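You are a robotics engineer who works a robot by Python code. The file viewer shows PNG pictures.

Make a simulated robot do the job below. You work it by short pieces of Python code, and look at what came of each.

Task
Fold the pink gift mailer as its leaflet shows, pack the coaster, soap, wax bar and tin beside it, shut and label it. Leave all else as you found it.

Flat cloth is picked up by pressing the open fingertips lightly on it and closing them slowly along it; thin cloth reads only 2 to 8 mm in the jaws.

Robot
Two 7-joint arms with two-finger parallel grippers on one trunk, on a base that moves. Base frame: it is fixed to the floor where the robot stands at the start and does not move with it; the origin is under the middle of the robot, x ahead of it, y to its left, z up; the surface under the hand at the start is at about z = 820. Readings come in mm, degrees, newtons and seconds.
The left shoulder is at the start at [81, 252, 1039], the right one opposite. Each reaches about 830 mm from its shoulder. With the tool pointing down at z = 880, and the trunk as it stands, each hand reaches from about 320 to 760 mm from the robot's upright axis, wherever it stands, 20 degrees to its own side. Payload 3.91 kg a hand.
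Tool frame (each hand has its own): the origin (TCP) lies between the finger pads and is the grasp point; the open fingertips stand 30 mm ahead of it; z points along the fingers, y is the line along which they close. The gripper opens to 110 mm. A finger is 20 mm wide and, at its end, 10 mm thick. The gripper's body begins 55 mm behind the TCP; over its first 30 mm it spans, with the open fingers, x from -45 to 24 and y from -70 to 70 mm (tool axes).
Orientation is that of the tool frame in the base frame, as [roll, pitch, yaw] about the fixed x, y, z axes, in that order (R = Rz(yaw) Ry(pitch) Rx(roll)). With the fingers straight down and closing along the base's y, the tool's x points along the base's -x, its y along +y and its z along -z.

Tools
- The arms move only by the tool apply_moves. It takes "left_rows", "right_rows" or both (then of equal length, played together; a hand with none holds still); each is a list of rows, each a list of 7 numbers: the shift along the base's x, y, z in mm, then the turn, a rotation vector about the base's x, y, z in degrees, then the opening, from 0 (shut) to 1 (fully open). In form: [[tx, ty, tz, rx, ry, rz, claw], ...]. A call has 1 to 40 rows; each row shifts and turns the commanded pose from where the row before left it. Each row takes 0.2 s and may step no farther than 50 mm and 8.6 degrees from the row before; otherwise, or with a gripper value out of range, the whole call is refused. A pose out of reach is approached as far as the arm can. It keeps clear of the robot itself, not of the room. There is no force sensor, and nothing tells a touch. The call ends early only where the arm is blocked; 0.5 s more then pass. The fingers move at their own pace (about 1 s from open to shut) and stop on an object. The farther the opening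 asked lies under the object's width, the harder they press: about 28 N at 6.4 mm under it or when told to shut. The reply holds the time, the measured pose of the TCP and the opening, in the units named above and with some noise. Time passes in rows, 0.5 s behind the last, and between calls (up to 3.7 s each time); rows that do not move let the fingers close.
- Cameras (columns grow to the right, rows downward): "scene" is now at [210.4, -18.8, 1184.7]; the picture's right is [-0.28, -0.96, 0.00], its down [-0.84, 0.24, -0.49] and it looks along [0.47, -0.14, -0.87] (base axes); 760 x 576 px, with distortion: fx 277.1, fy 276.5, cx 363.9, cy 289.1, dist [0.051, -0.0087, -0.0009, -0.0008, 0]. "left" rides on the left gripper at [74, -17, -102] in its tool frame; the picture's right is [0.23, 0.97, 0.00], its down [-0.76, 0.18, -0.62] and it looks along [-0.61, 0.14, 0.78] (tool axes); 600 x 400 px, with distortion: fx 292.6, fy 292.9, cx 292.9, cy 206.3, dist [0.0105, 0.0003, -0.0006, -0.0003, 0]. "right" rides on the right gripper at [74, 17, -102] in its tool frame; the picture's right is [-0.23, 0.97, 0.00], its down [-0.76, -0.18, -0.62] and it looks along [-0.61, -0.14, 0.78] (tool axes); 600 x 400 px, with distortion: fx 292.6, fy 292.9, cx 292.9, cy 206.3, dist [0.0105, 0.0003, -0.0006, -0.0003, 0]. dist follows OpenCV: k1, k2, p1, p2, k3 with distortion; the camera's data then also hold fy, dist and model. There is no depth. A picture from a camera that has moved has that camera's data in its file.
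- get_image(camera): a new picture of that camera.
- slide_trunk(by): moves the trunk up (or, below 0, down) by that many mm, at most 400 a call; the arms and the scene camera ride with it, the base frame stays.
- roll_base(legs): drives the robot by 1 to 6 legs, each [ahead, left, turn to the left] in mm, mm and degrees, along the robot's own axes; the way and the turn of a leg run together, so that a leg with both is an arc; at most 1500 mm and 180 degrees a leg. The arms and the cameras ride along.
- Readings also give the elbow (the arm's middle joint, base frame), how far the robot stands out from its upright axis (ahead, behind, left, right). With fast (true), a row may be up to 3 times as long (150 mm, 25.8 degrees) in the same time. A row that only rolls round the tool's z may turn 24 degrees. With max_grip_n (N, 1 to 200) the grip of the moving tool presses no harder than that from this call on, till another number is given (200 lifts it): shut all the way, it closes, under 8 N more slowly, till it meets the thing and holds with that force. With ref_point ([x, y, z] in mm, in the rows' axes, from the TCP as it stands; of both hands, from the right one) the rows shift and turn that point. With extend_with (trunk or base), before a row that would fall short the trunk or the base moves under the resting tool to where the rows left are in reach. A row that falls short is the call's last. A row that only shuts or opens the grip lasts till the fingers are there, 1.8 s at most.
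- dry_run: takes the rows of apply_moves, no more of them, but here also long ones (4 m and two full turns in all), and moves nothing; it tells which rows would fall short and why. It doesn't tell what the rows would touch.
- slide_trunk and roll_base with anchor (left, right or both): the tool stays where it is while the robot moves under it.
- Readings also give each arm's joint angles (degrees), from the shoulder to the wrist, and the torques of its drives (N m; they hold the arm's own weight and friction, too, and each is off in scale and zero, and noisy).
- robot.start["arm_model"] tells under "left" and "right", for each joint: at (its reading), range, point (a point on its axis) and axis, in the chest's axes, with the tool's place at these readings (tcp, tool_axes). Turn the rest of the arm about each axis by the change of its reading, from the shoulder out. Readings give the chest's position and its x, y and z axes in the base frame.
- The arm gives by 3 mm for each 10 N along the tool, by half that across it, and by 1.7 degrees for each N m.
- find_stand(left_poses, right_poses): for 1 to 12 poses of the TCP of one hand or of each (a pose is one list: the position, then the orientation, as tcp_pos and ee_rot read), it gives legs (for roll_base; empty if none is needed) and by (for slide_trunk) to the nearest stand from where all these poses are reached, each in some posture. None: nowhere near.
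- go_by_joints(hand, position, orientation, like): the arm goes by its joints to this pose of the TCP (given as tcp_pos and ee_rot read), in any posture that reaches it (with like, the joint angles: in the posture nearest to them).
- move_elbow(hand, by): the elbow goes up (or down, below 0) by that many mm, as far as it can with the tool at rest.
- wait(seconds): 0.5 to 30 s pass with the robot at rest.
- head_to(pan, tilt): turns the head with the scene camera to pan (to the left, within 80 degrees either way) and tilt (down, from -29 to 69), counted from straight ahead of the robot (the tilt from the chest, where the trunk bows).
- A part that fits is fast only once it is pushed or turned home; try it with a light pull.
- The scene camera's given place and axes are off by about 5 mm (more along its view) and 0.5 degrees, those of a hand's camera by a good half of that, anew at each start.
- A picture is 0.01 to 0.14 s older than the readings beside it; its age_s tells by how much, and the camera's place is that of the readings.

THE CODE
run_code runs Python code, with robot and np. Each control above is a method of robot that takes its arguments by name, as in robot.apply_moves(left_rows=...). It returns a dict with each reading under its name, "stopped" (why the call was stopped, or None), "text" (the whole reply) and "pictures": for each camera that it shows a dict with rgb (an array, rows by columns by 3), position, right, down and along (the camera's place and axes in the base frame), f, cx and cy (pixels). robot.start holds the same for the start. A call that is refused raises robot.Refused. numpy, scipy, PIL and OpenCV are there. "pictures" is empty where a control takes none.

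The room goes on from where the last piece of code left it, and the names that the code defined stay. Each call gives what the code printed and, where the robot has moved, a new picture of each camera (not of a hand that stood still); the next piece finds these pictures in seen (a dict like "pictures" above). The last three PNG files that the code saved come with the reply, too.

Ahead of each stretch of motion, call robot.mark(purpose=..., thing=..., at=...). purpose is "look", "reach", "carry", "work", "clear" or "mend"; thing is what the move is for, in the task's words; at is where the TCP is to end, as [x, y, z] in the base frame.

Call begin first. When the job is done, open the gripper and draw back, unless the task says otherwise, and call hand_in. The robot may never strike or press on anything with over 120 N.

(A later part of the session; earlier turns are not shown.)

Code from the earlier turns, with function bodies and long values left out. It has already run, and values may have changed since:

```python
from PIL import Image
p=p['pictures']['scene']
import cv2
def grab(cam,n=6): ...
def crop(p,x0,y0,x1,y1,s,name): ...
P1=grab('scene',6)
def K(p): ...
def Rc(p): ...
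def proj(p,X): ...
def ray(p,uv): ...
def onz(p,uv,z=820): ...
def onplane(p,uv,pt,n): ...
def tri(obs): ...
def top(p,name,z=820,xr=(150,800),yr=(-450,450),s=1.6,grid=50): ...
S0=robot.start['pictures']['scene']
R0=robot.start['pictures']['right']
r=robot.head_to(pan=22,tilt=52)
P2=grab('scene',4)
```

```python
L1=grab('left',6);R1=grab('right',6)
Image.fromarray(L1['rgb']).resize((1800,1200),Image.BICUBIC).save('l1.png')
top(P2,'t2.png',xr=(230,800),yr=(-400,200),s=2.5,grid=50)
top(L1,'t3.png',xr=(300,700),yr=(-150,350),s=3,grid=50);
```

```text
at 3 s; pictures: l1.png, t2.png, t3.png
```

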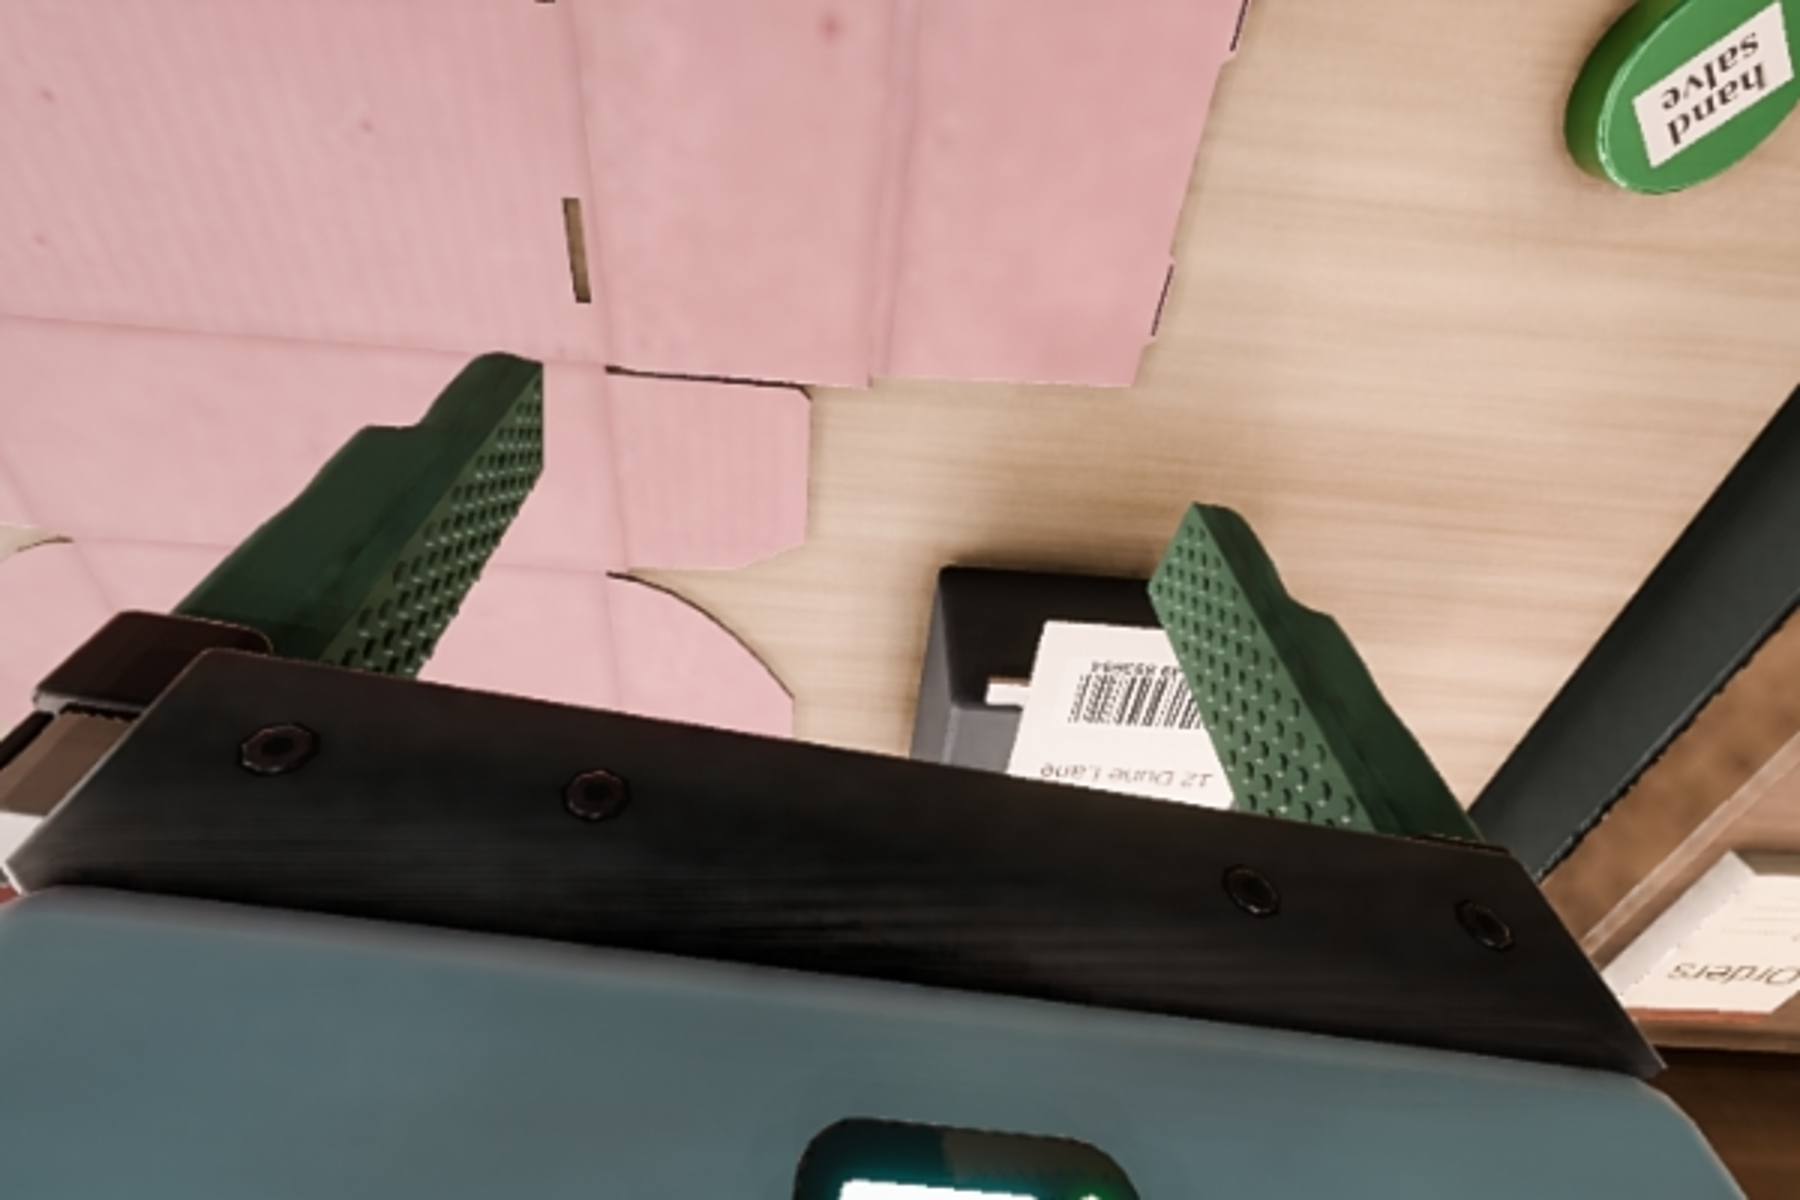

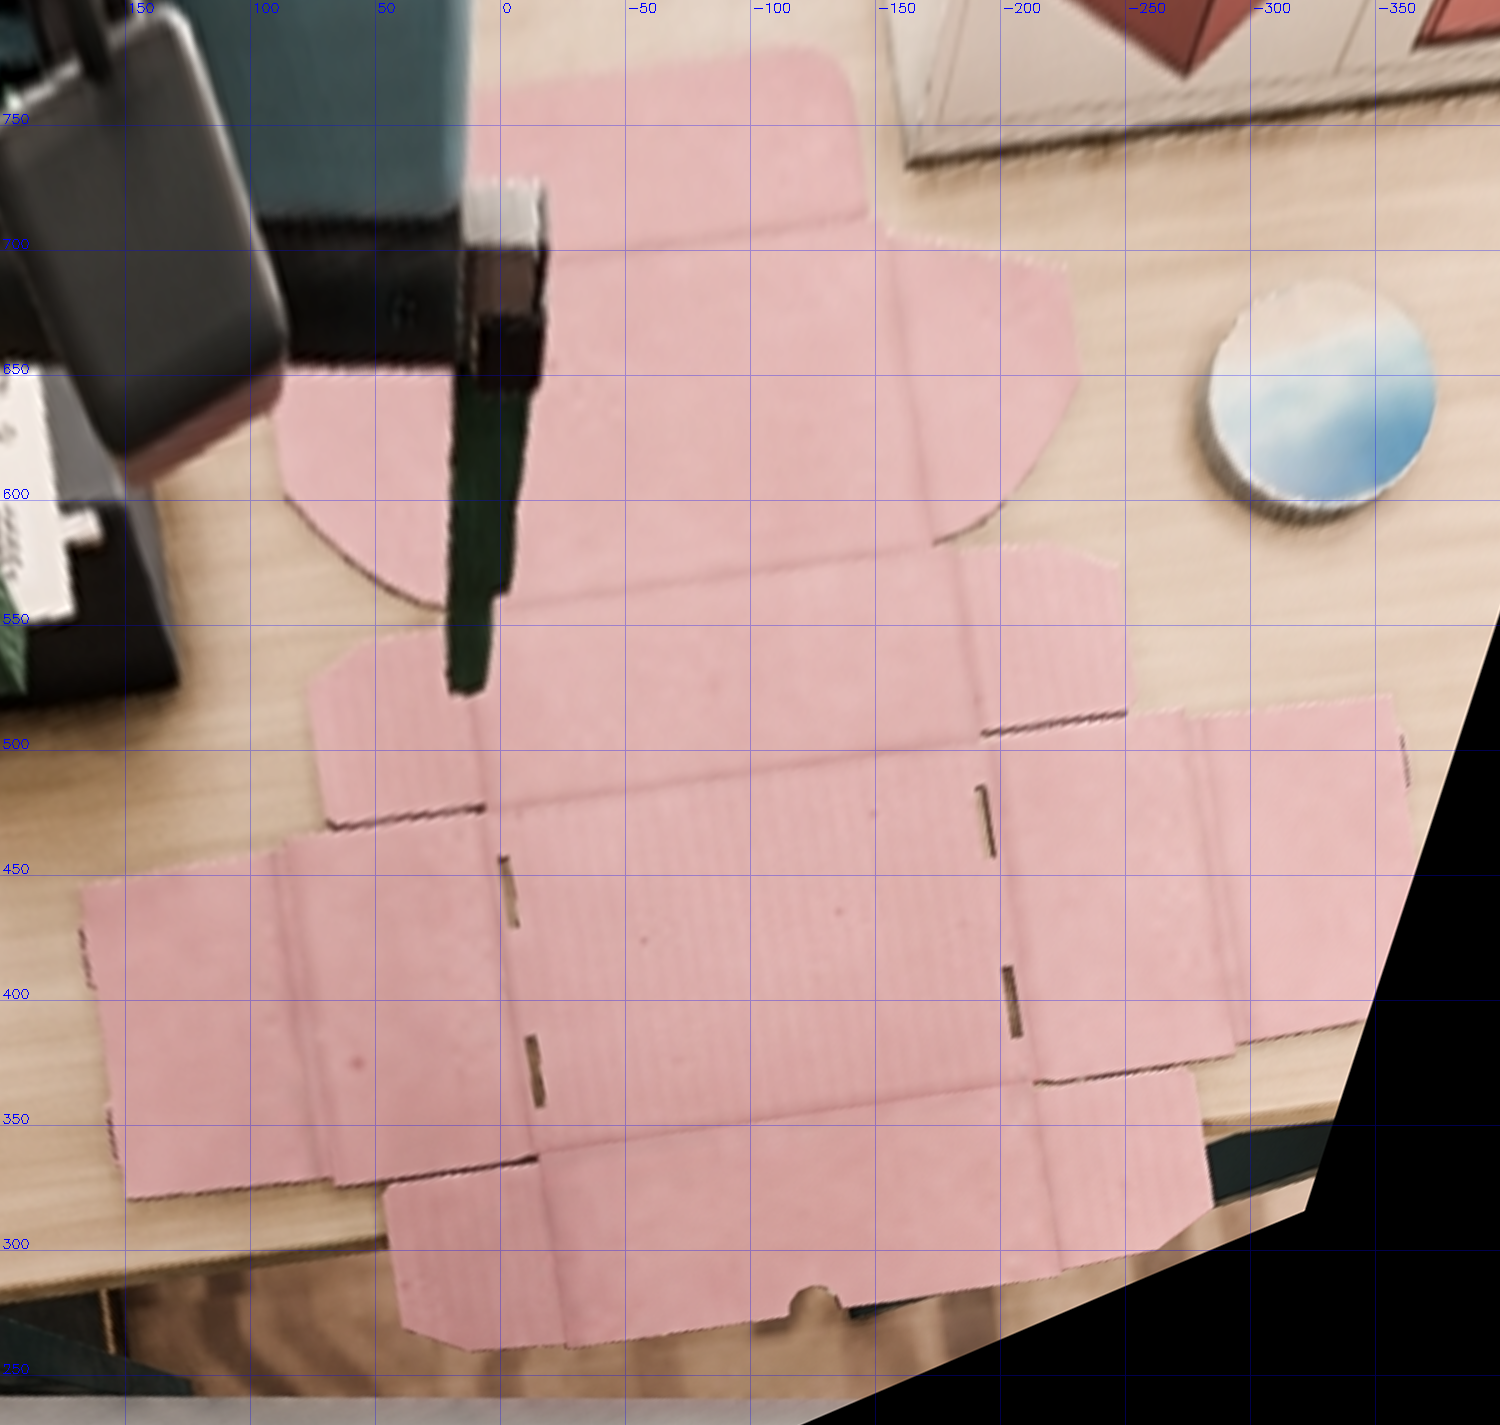

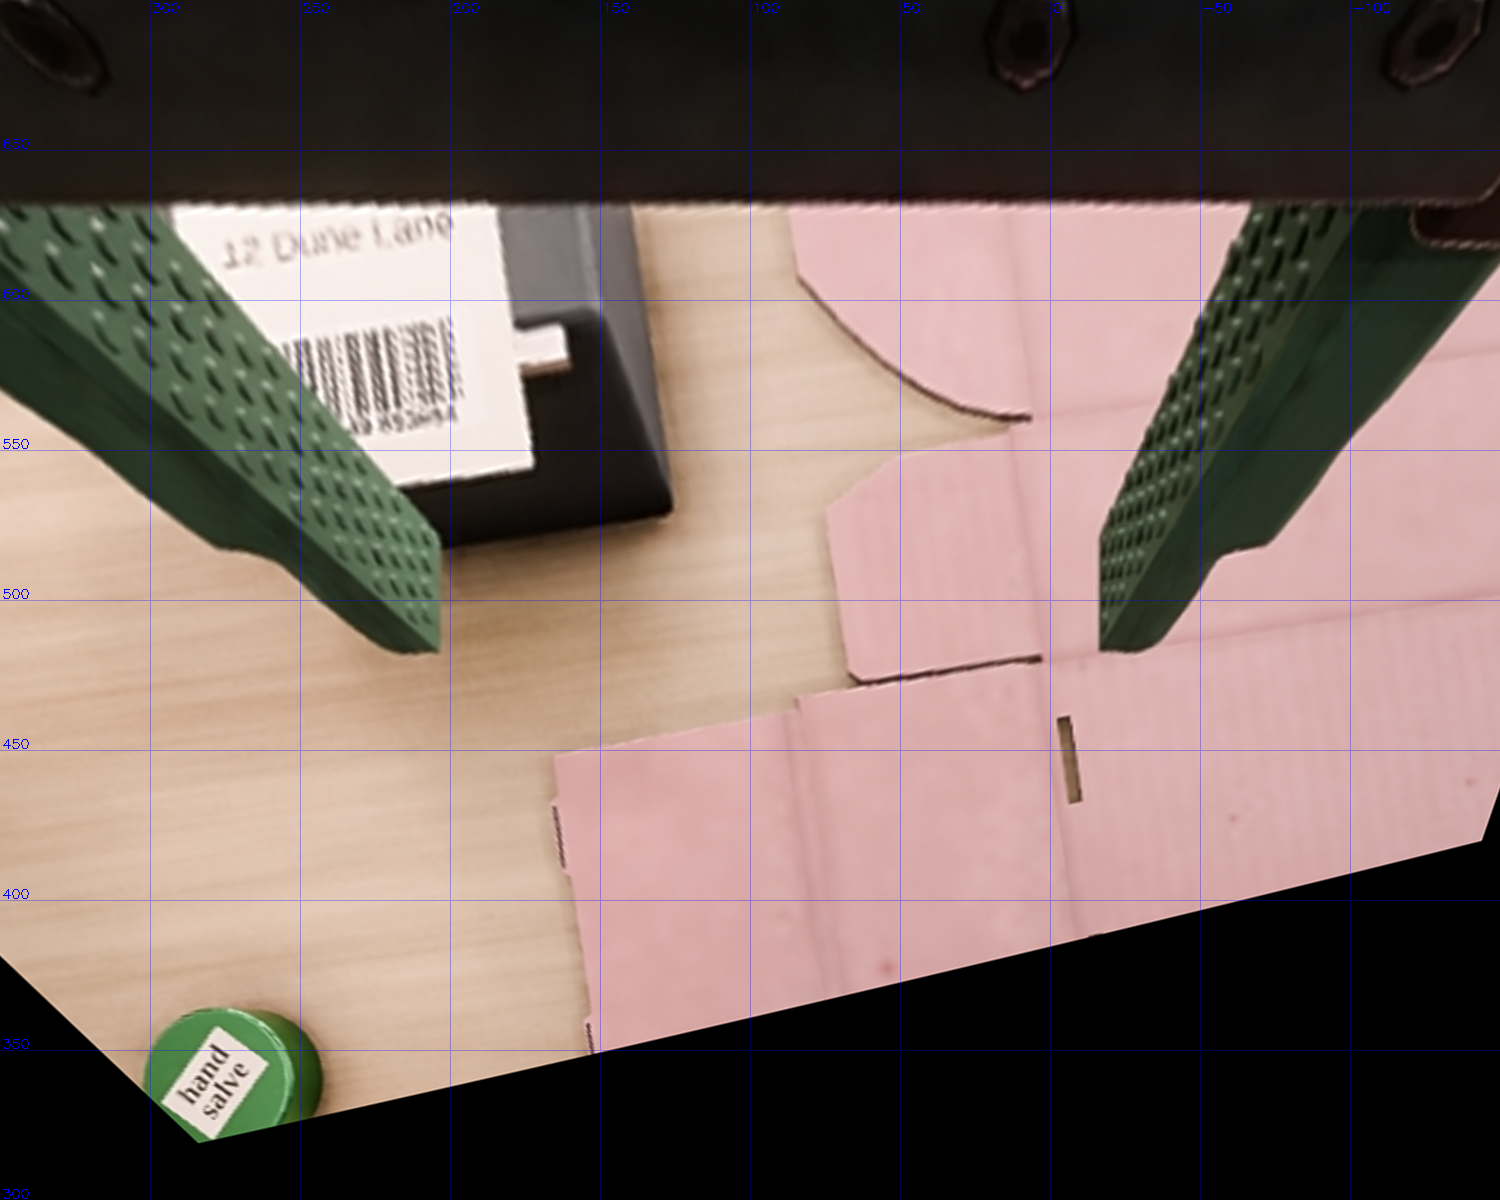

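```python
class Fr:
    def __init__(s,x,y,th,z=820.): s.c=np.array([x,y,z],float); s.th=th; t=np.radians(th); s.R=np.array([[np.cos(t),-np.sin(t),0],[np.sin(t),np.cos(t),0],[0,0,1.]])
    def w(s,P): return np.array(P,float)@s.R.T+s.c
    def l(s,P): return (np.array(P,float)-s.c)@s.R
B=Fr(421.5,-105,8.3)
def topB(p,name,F,h=0,ur=(-170,380),vr=(-300,300),s=2.5,grid=20):
    W=int((vr[1]-vr[0])*s);H=int((ur[1]-ur[0])*s)
    vv,uu=np.meshgrid(vr[1]-np.arange(W)/s,ur[1]-np.arange(H)/s)
    u=proj(p,F.w(np.c_[uu.ravel(),vv.ravel(),np.full(uu.size,h)])).astype(np.float32)
    im=cv2.remap(p['rgb'],u[:,0].reshape(H,W),u[:,1].reshape(H,W),cv2.INTER_CUBIC)
    if grid:
        ov=im.copy()
        for x in range(int(np.ceil(ur[0]/grid))*grid,int(ur[1]),grid):
            v=int(round((ur[1]-x)*s));cv2.line(ov,(0,v),(W,v),(0,0,255),1)
        for y in range(int(np.ceil(vr[0]/grid))*grid,int(vr[1]),grid):
            v=int(round((vr[1]-y)*s));cv2.line(ov,(v,0),(v,H),(0,0,255),1)
        im=cv2.addWeighted(im,0.85,ov,0.15,0)
        for x in range(int(np.ceil(ur[0]/grid))*grid,int(ur[1]),grid):
            v=int((ur[1]-x)*s);cv2.putText(im,str(x),(2,v+4),0,0.4,(0,0,255),1)
        for y in range(int(np.ceil(vr[0]/grid))*grid,int(vr[1]),grid):
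            v=int((vr[1]-y)*s);cv2.putText(im,str(y),(v-12,12),0,0.4,(0,0,255),1)
    if name: Image.fromarray(im).save(name)
    return im
topB(S0,'a.png',B,h=2);topB(P2,'b.png',B,h=2);topB(R1,'c.png',B,h=2);
```

```text
at 3 s; pictures: a.png, b.png, c.png
```

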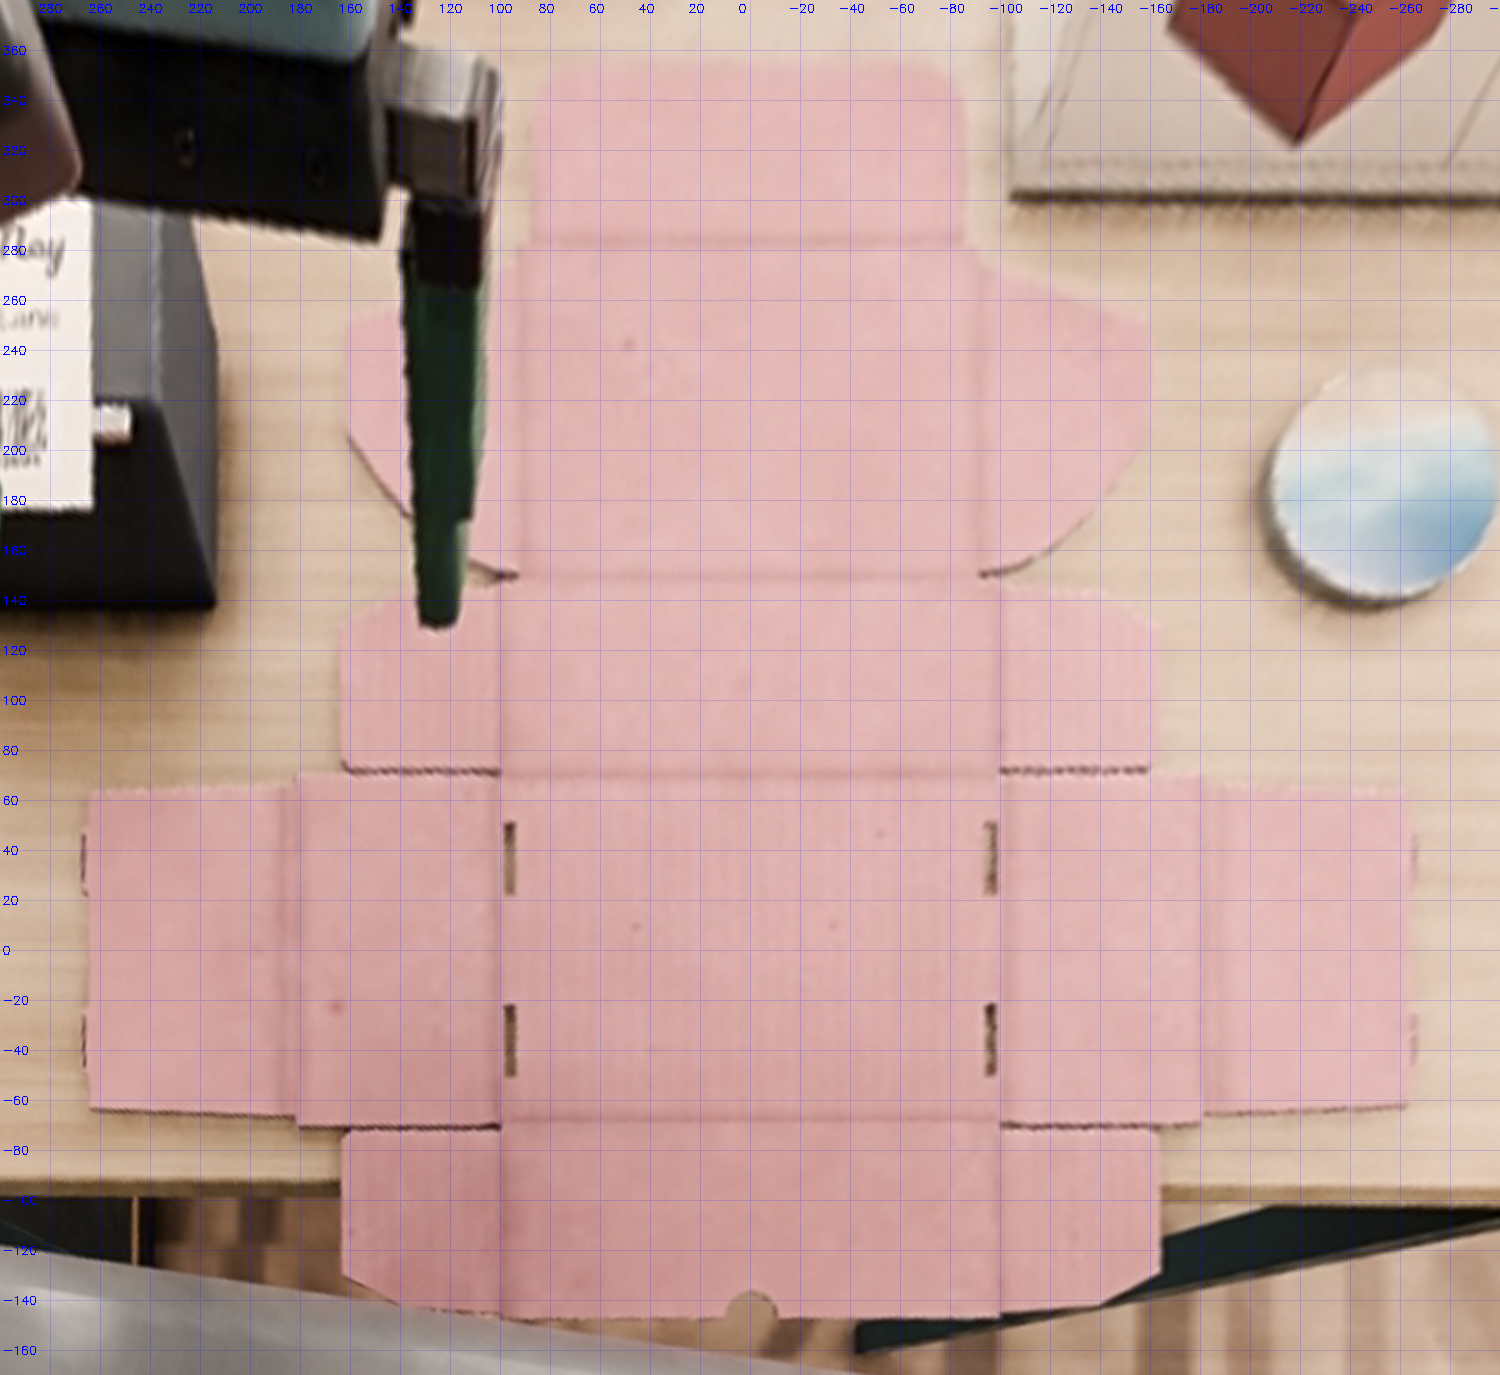

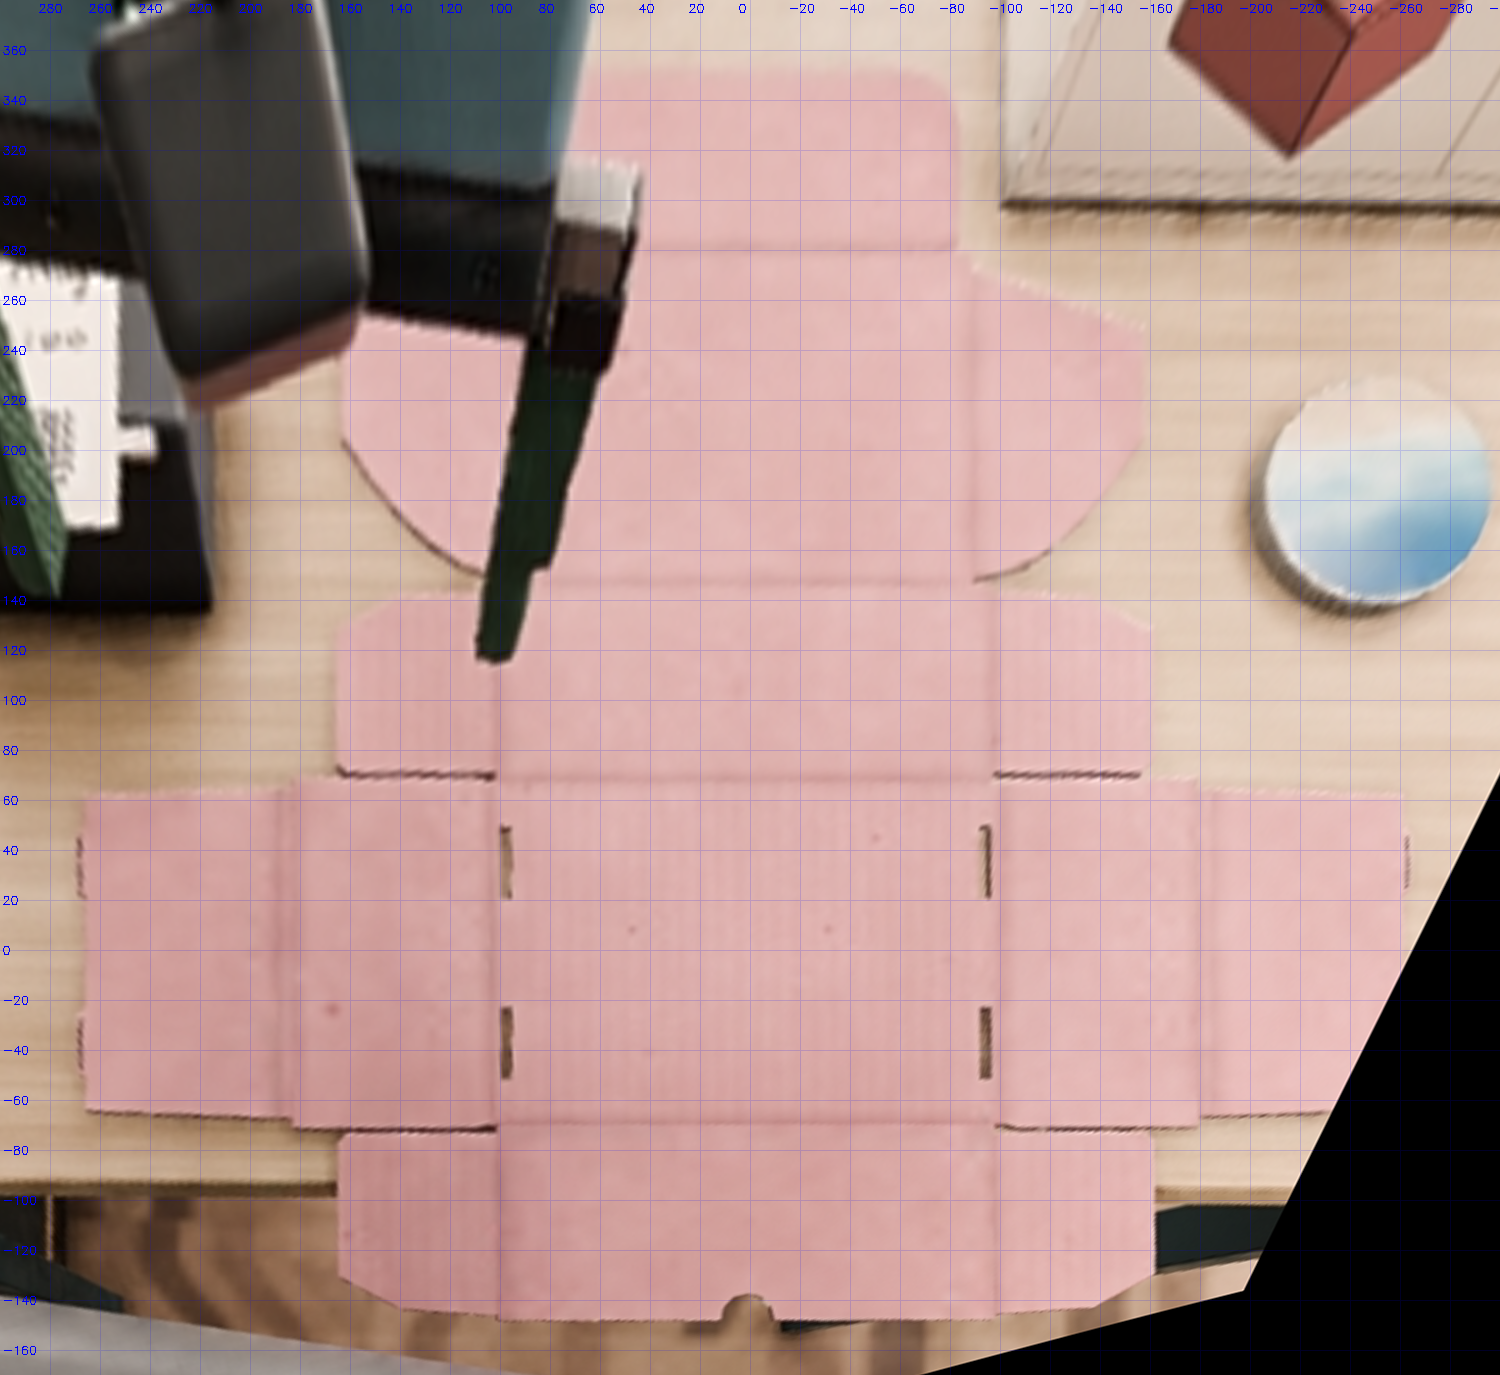

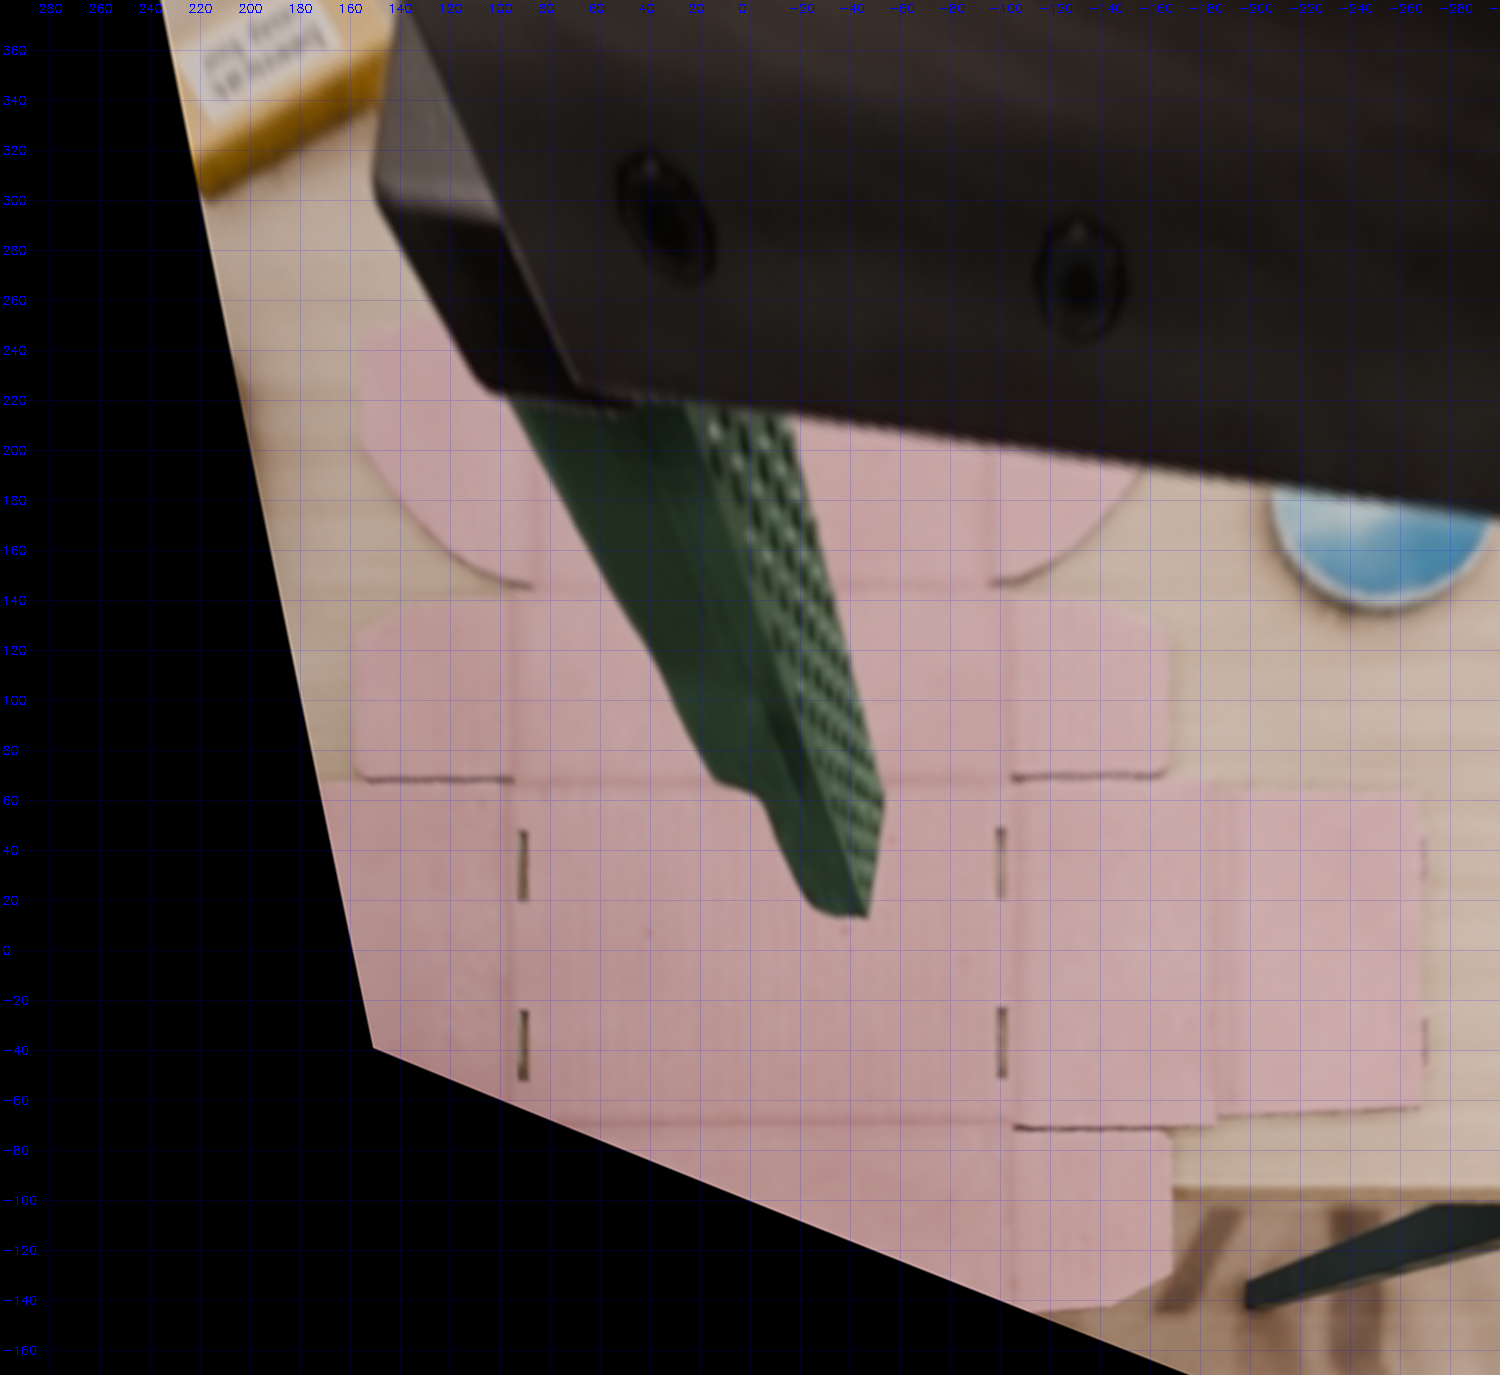

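```python
from scipy.spatial.transform import Rotation as Ro
def rpy(a): return Ro.from_euler('xyz',a,degrees=True).as_matrix()
def torpy(R): return Ro.from_matrix(R).as_euler('xyz',degrees=True)
def pose(r,h): return np.array(r[h+'_tcp_pos'],float),rpy(r[h+'_ee_rot'])
def boxedges(x0,x1,y0,y1,z0,z1):
    c=np.array([[x,y,z] for x in(x0,x1) for y in(y0,y1) for z in(z0,z1)],float)
    E=[(0,1),(2,3),(4,5),(6,7),(0,2),(1,3),(4,6),(5,7),(0,4),(1,5),(2,6),(3,7)]
    return [(c[i],c[j]) for i,j in E]
def draw(p,segs,name,s=2,box=None,col=(255,255,0)):
    im=np.array(Image.fromarray(p['rgb']).resize((p['rgb'].shape[1]*s,p['rgb'].shape[0]*s),Image.BICUBIC))
    for sg in segs:
        a,b=sg[0],sg[1];c=sg[2] if len(sg)>2 else col
        u=(proj(p,np.linspace(a,b,8))+0.5)*s-0.5
        if (u<-5000).any(): continue
        cv2.polylines(im,[np.round(u*16).astype(np.int32)],False,c,1,cv2.LINE_AA,4)
    if box: im=im[box[1]*s:box[3]*s,box[0]*s:box[2]*s]
    Image.fromarray(im).save(name)
def circ(z,r,n=16): 
    a=np.linspace(0,2*np.pi,n+1);P=np.c_[r*np.cos(a),r*np.sin(a),np.full(n+1,z)];return list(zip(P[:-1],P[1:]))
def handsegs(h,P,R,w):
    s=[]
    for sg in(1,-1):
        s+=boxedges(-10,10,sg*w/2,sg*(w/2+10),5,30)+boxedges(-10,10,sg*w/2,sg*(w/2+16),-55,5)
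    s+=boxedges(-45,24,-70,70,-55,-100)
    cy=-17 if h=='left' else 17
    s+=boxedges(53,100,cy-22,cy+22,-85,-135)+circ(-110,45)+circ(-135,45)
    return [(P+R@a,P+R@b) for a,b in s]
st=robot.start
segs=handsegs('left',*pose(st,'left'),110)+handsegs('right',*pose(st,'right'),110)
draw(S0,segs,'a.png',s=2);draw(P1,segs,'b.png',s=2);draw(L1,segs,'c.png',s=3)
```

```text
at 3 s; pictures: a.png, b.png, c.png
```

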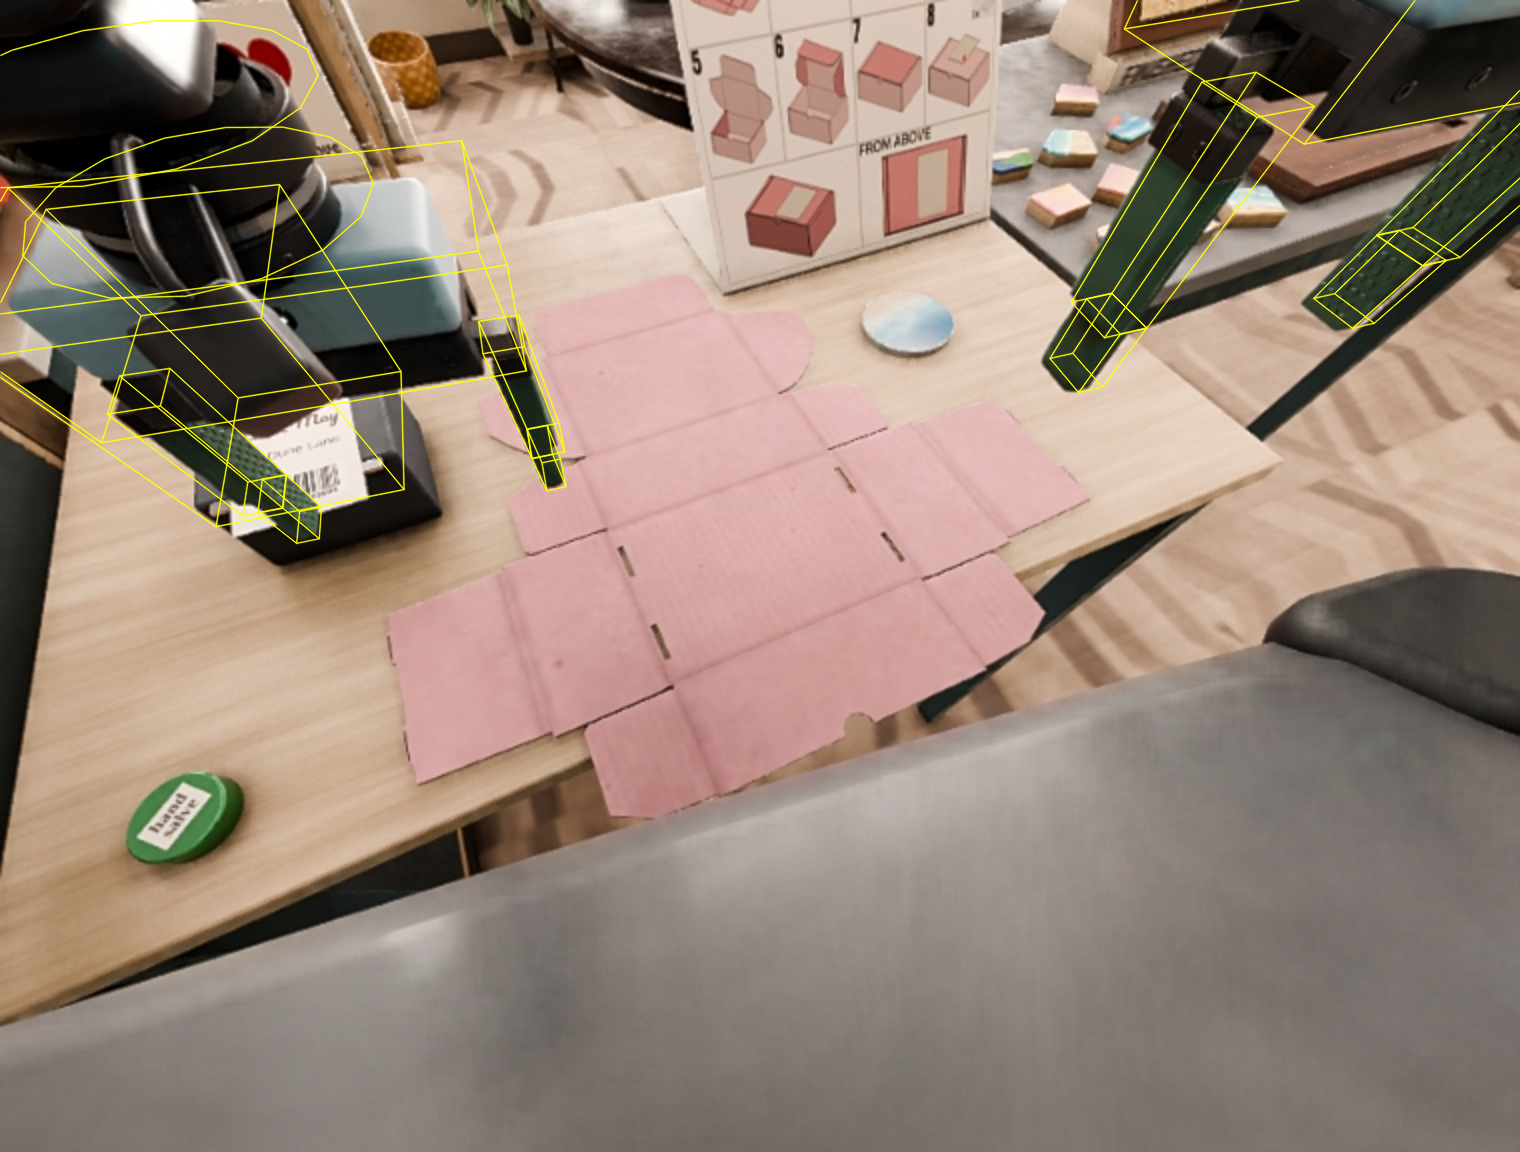

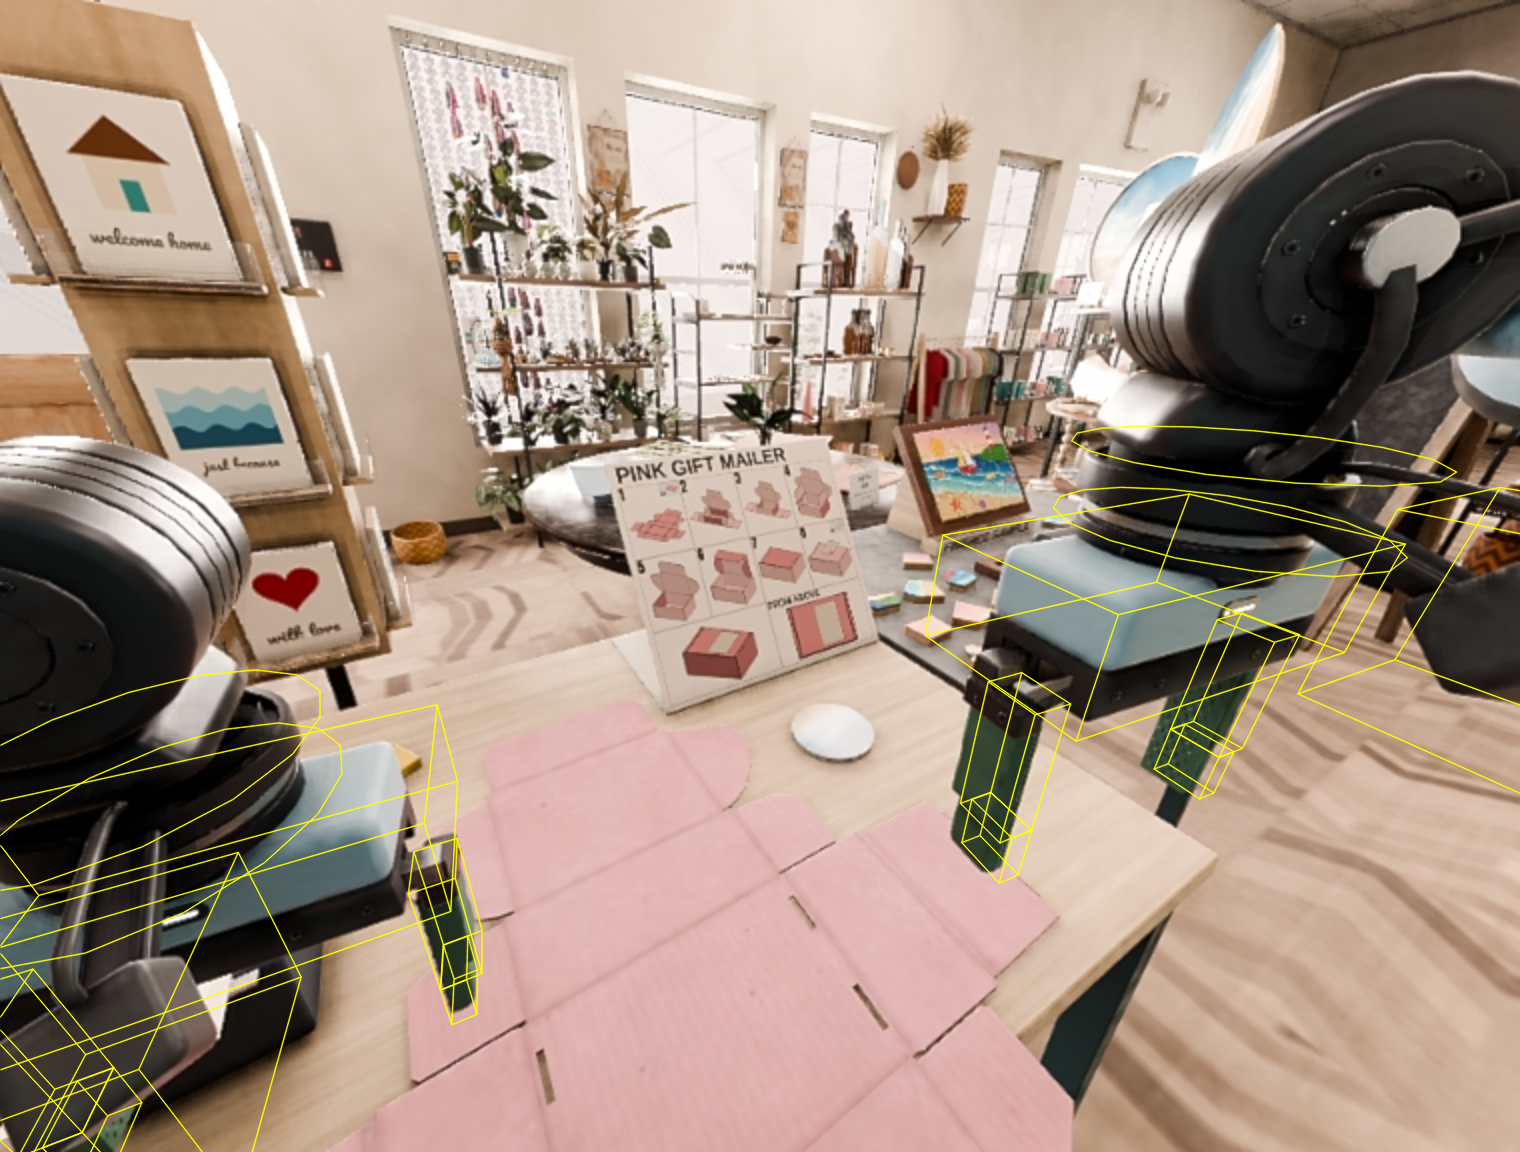

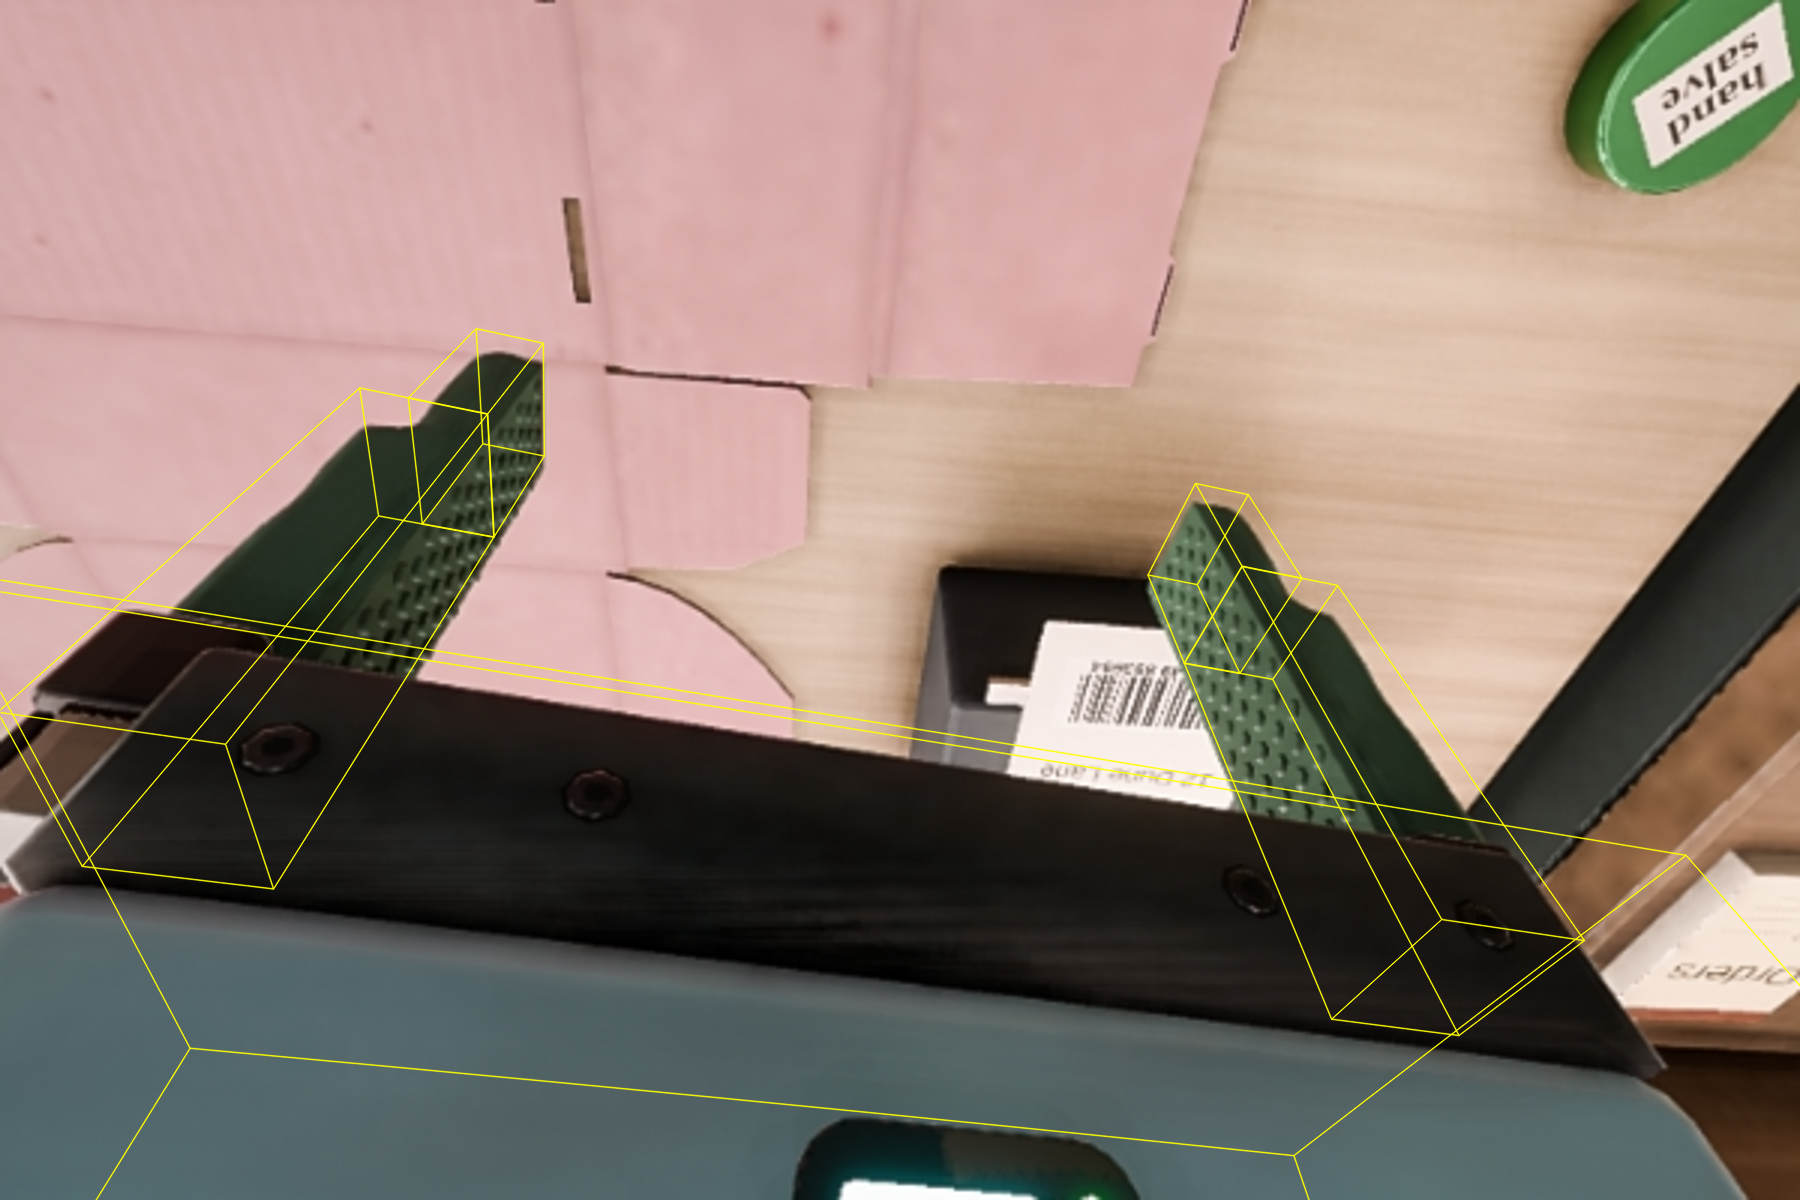

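```python
from scipy.optimize import least_squares
CAL={'scene':np.zeros(6),'left':np.zeros(6),'right':np.zeros(6)}
def corr(p,cam,c=None):
    c=CAL[cam] if c is None else c
    q=dict(p)
    if 'raw' in p: R=p['raw'][0];o=p['raw'][1]
    else: R=Rc(p);o=np.array(p['position'],float)
    U,_,Vt=np.linalg.svd(R);R=U@Vt
    R2=Ro.from_rotvec(np.radians(c[3:])).as_matrix()@R
    q['raw']=(R,o);q['position']=o+c[:3]@R;q['right'],q['down'],q['along']=R2;q['cam']=cam
    return q
feat={'sLB':(36.5,96),'sLF':(-36.5,96),'sRB':(36.5,-96),'sRF':(-36.5,-96),'cLB':(71,100),'cRB':(71,-100),'cLF':(-71,100),'cRF':(-71,-100),
'wL':(149,93),'wR':(149,-93),'eLB':(72,161),'eRB':(72,-160),'eRF':(-72,-161),'eLF':(-72,161),'iLB':(63,265),'iLF':(-64,265),'iRF':(-63,-263),'iRB':(63,-263),'stLF':(-68,182),'stRF':(-68,-181),'stLB':(68,182),'spot':(-23,166),'wLo':(203,161),'eRFo':(-130,-163)}
def g(p,F,u,v,half,s=3,h=2):
    im=topB(p,None,F,h=h,ur=(u-half,u+half),vr=(v-half,v+half),s=s,grid=0).astype(np.float32)
    return im
def matchfeat(pref,p,F,u,v,half=16,srch=9,s=3,h=2):
    a=g(pref,F,u,v,half,s,h);b=g(p,F,u,v,half+srch,s,h)
    if a.min()<1 and (a.sum(2)==0).mean()>0.01 or (b.sum(2)==0).mean()>0.01: return None
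    def f(im):
        x=np.log(im+8);x=x-cv2.GaussianBlur(x,(0,0),12);y=cv2.GaussianBlur(x,(0,0),2.5)
        return np.dstack([y[...,0],2*(y[...,0]-y[...,1]),2*(y[...,1]-y[...,2])]).astype(np.float32)
    m=cv2.matchTemplate(f(b),f(a),cv2.TM_CCOEFF_NORMED);_,mx,_,loc=cv2.minMaxLoc(m)
    dv=-(loc[0]/s-srch);du=-(loc[1]/s-srch)
    return mx,du,dv
views={'S0':(S0,'scene'),'P1':(P1,'scene'),'P2':(P2,'scene'),'L1':(L1,'left'),'R1':(R1,'right')}
OBS=[]
for k,(u,v) in feat.items():
    out=[]
    OBS.append(('S0',k,proj(S0,B.w([u,v,2]))[0]))
    for n,(p,cam) in views.items():
        if n=='S0': continue
        m=matchfeat(S0,p,B,u,v)
        if m and m[0]>0.75:
            OBS.append((n,k,proj(p,B.w([u+m[1],v+m[2],2]))[0]));out.append((n,np.round(m,2).tolist()))
    print(k,out)
crop(S0,230,200,330,280,10,'a.png');crop(S0,500,140,720,220,7,'b.png');crop(R1,130,90,470,230,5,'c.png')
```

```text
sLB [('P1', [0.96, 3.33, -0.33]), ('P2', [0.93, -1.0, 1.67]), ('L1', [0.93, 2.33, -2.0]), ('R1', [0.88, -3.0, -5.67])]
sLF [('P2', [0.95, -0.67, 1.67])]
sRB [('P1', [0.93, 3.67, -1.0]), ('P2', [0.92, -1.33, 2.0]), ('R1', [0.84, -2.0, -3.67])]
sRF [('P1', [0.95, 3.67, -1.0]), ('P2', [0.94, -1.33, 2.0]), ('R1', [0.9, -1.0, -4.33])]
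cLB [('P1', [0.94, 3.0, -0.0]), ('P2', [0.94, -1.33, 2.0]), ('L1', [0.91, 2.33, -1.33]), ('R1', [0.92, -3.0, -5.33])]
cRB [('P1', [0.93, 4.0, -1.0]), ('P2', [0.95, -1.67, 2.0]), ('R1', [0.9, -2.67, -4.67])]
cLF [('P2', [0.97, -1.0, 1.67])]
cRF [('P1', [0.9, 3.33, -1.33]), ('P2', [0.91, -1.0, 1.67]), ('R1', [0.94, -1.0, -4.33])]
wL [('P1', [0.87, 4.0, 0.67]), ('L1', [0.92, 3.33, -1.67]), ('R1', [0.89, -4.0, -6.0])]
wR [('P1', [0.87, 4.33, -0.67]), ('P2', [0.92, -2.0, 2.67]), ('R1', [0.89, -3.67, -4.67])]
eLB [('P2', [0.95, -1.67, 2.0]), ('L1', [0.93, 2.0, -0.67])]
eRB [('P1', [0.93, 4.0, -0.67]), ('P2', [0.93, -2.0, 3.33]), ('R1', [0.88, -2.33, -5.0])]
eRF [('P1', [0.93, 3.67, -1.0]), ('P2', [0.91, -1.0, 2.33]), ('R1', [0.93, -0.67, -4.33])]
eLF [('P2', [0.96, -1.0, 1.33])]
iLB [('P2', [0.92, -1.0, 1.33]), ('L1', [0.92, 1.33, -1.33])]
iLF [('P2', [0.96, -1.0, 1.33])]
iRF [('P1', [0.93, 4.0, -1.67]), ('R1', [0.93, -0.67, -4.67])]
iRB [('P1', [0.76, 4.67, -0.33]), ('P2', [0.88, -2.0, 2.67]), ('R1', [0.86, -1.67, -4.0])]
stLF [('P2', [0.96, -1.0, 1.67])]
stRF [('P1', [0.9, 3.67, -1.0]), ('P2', [0.88, -1.0, 2.33]), ('R1', [0.84, -1.0, -5.0])]
stLB [('P2', [0.9, -1.33, 1.33]), ('L1', [0.87, 1.67, -1.0])]
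spot [('P2', [0.91, -1.0, 1.33])]
wLo [('P2', [0.95, -1.67, 2.0]), ('L1', [0.93, 3.0, -1.33]), ('R1', [0.79, -5.67, -6.0])]
eRFo []
at 3 s; pictures: a.png, b.png, c.png
```

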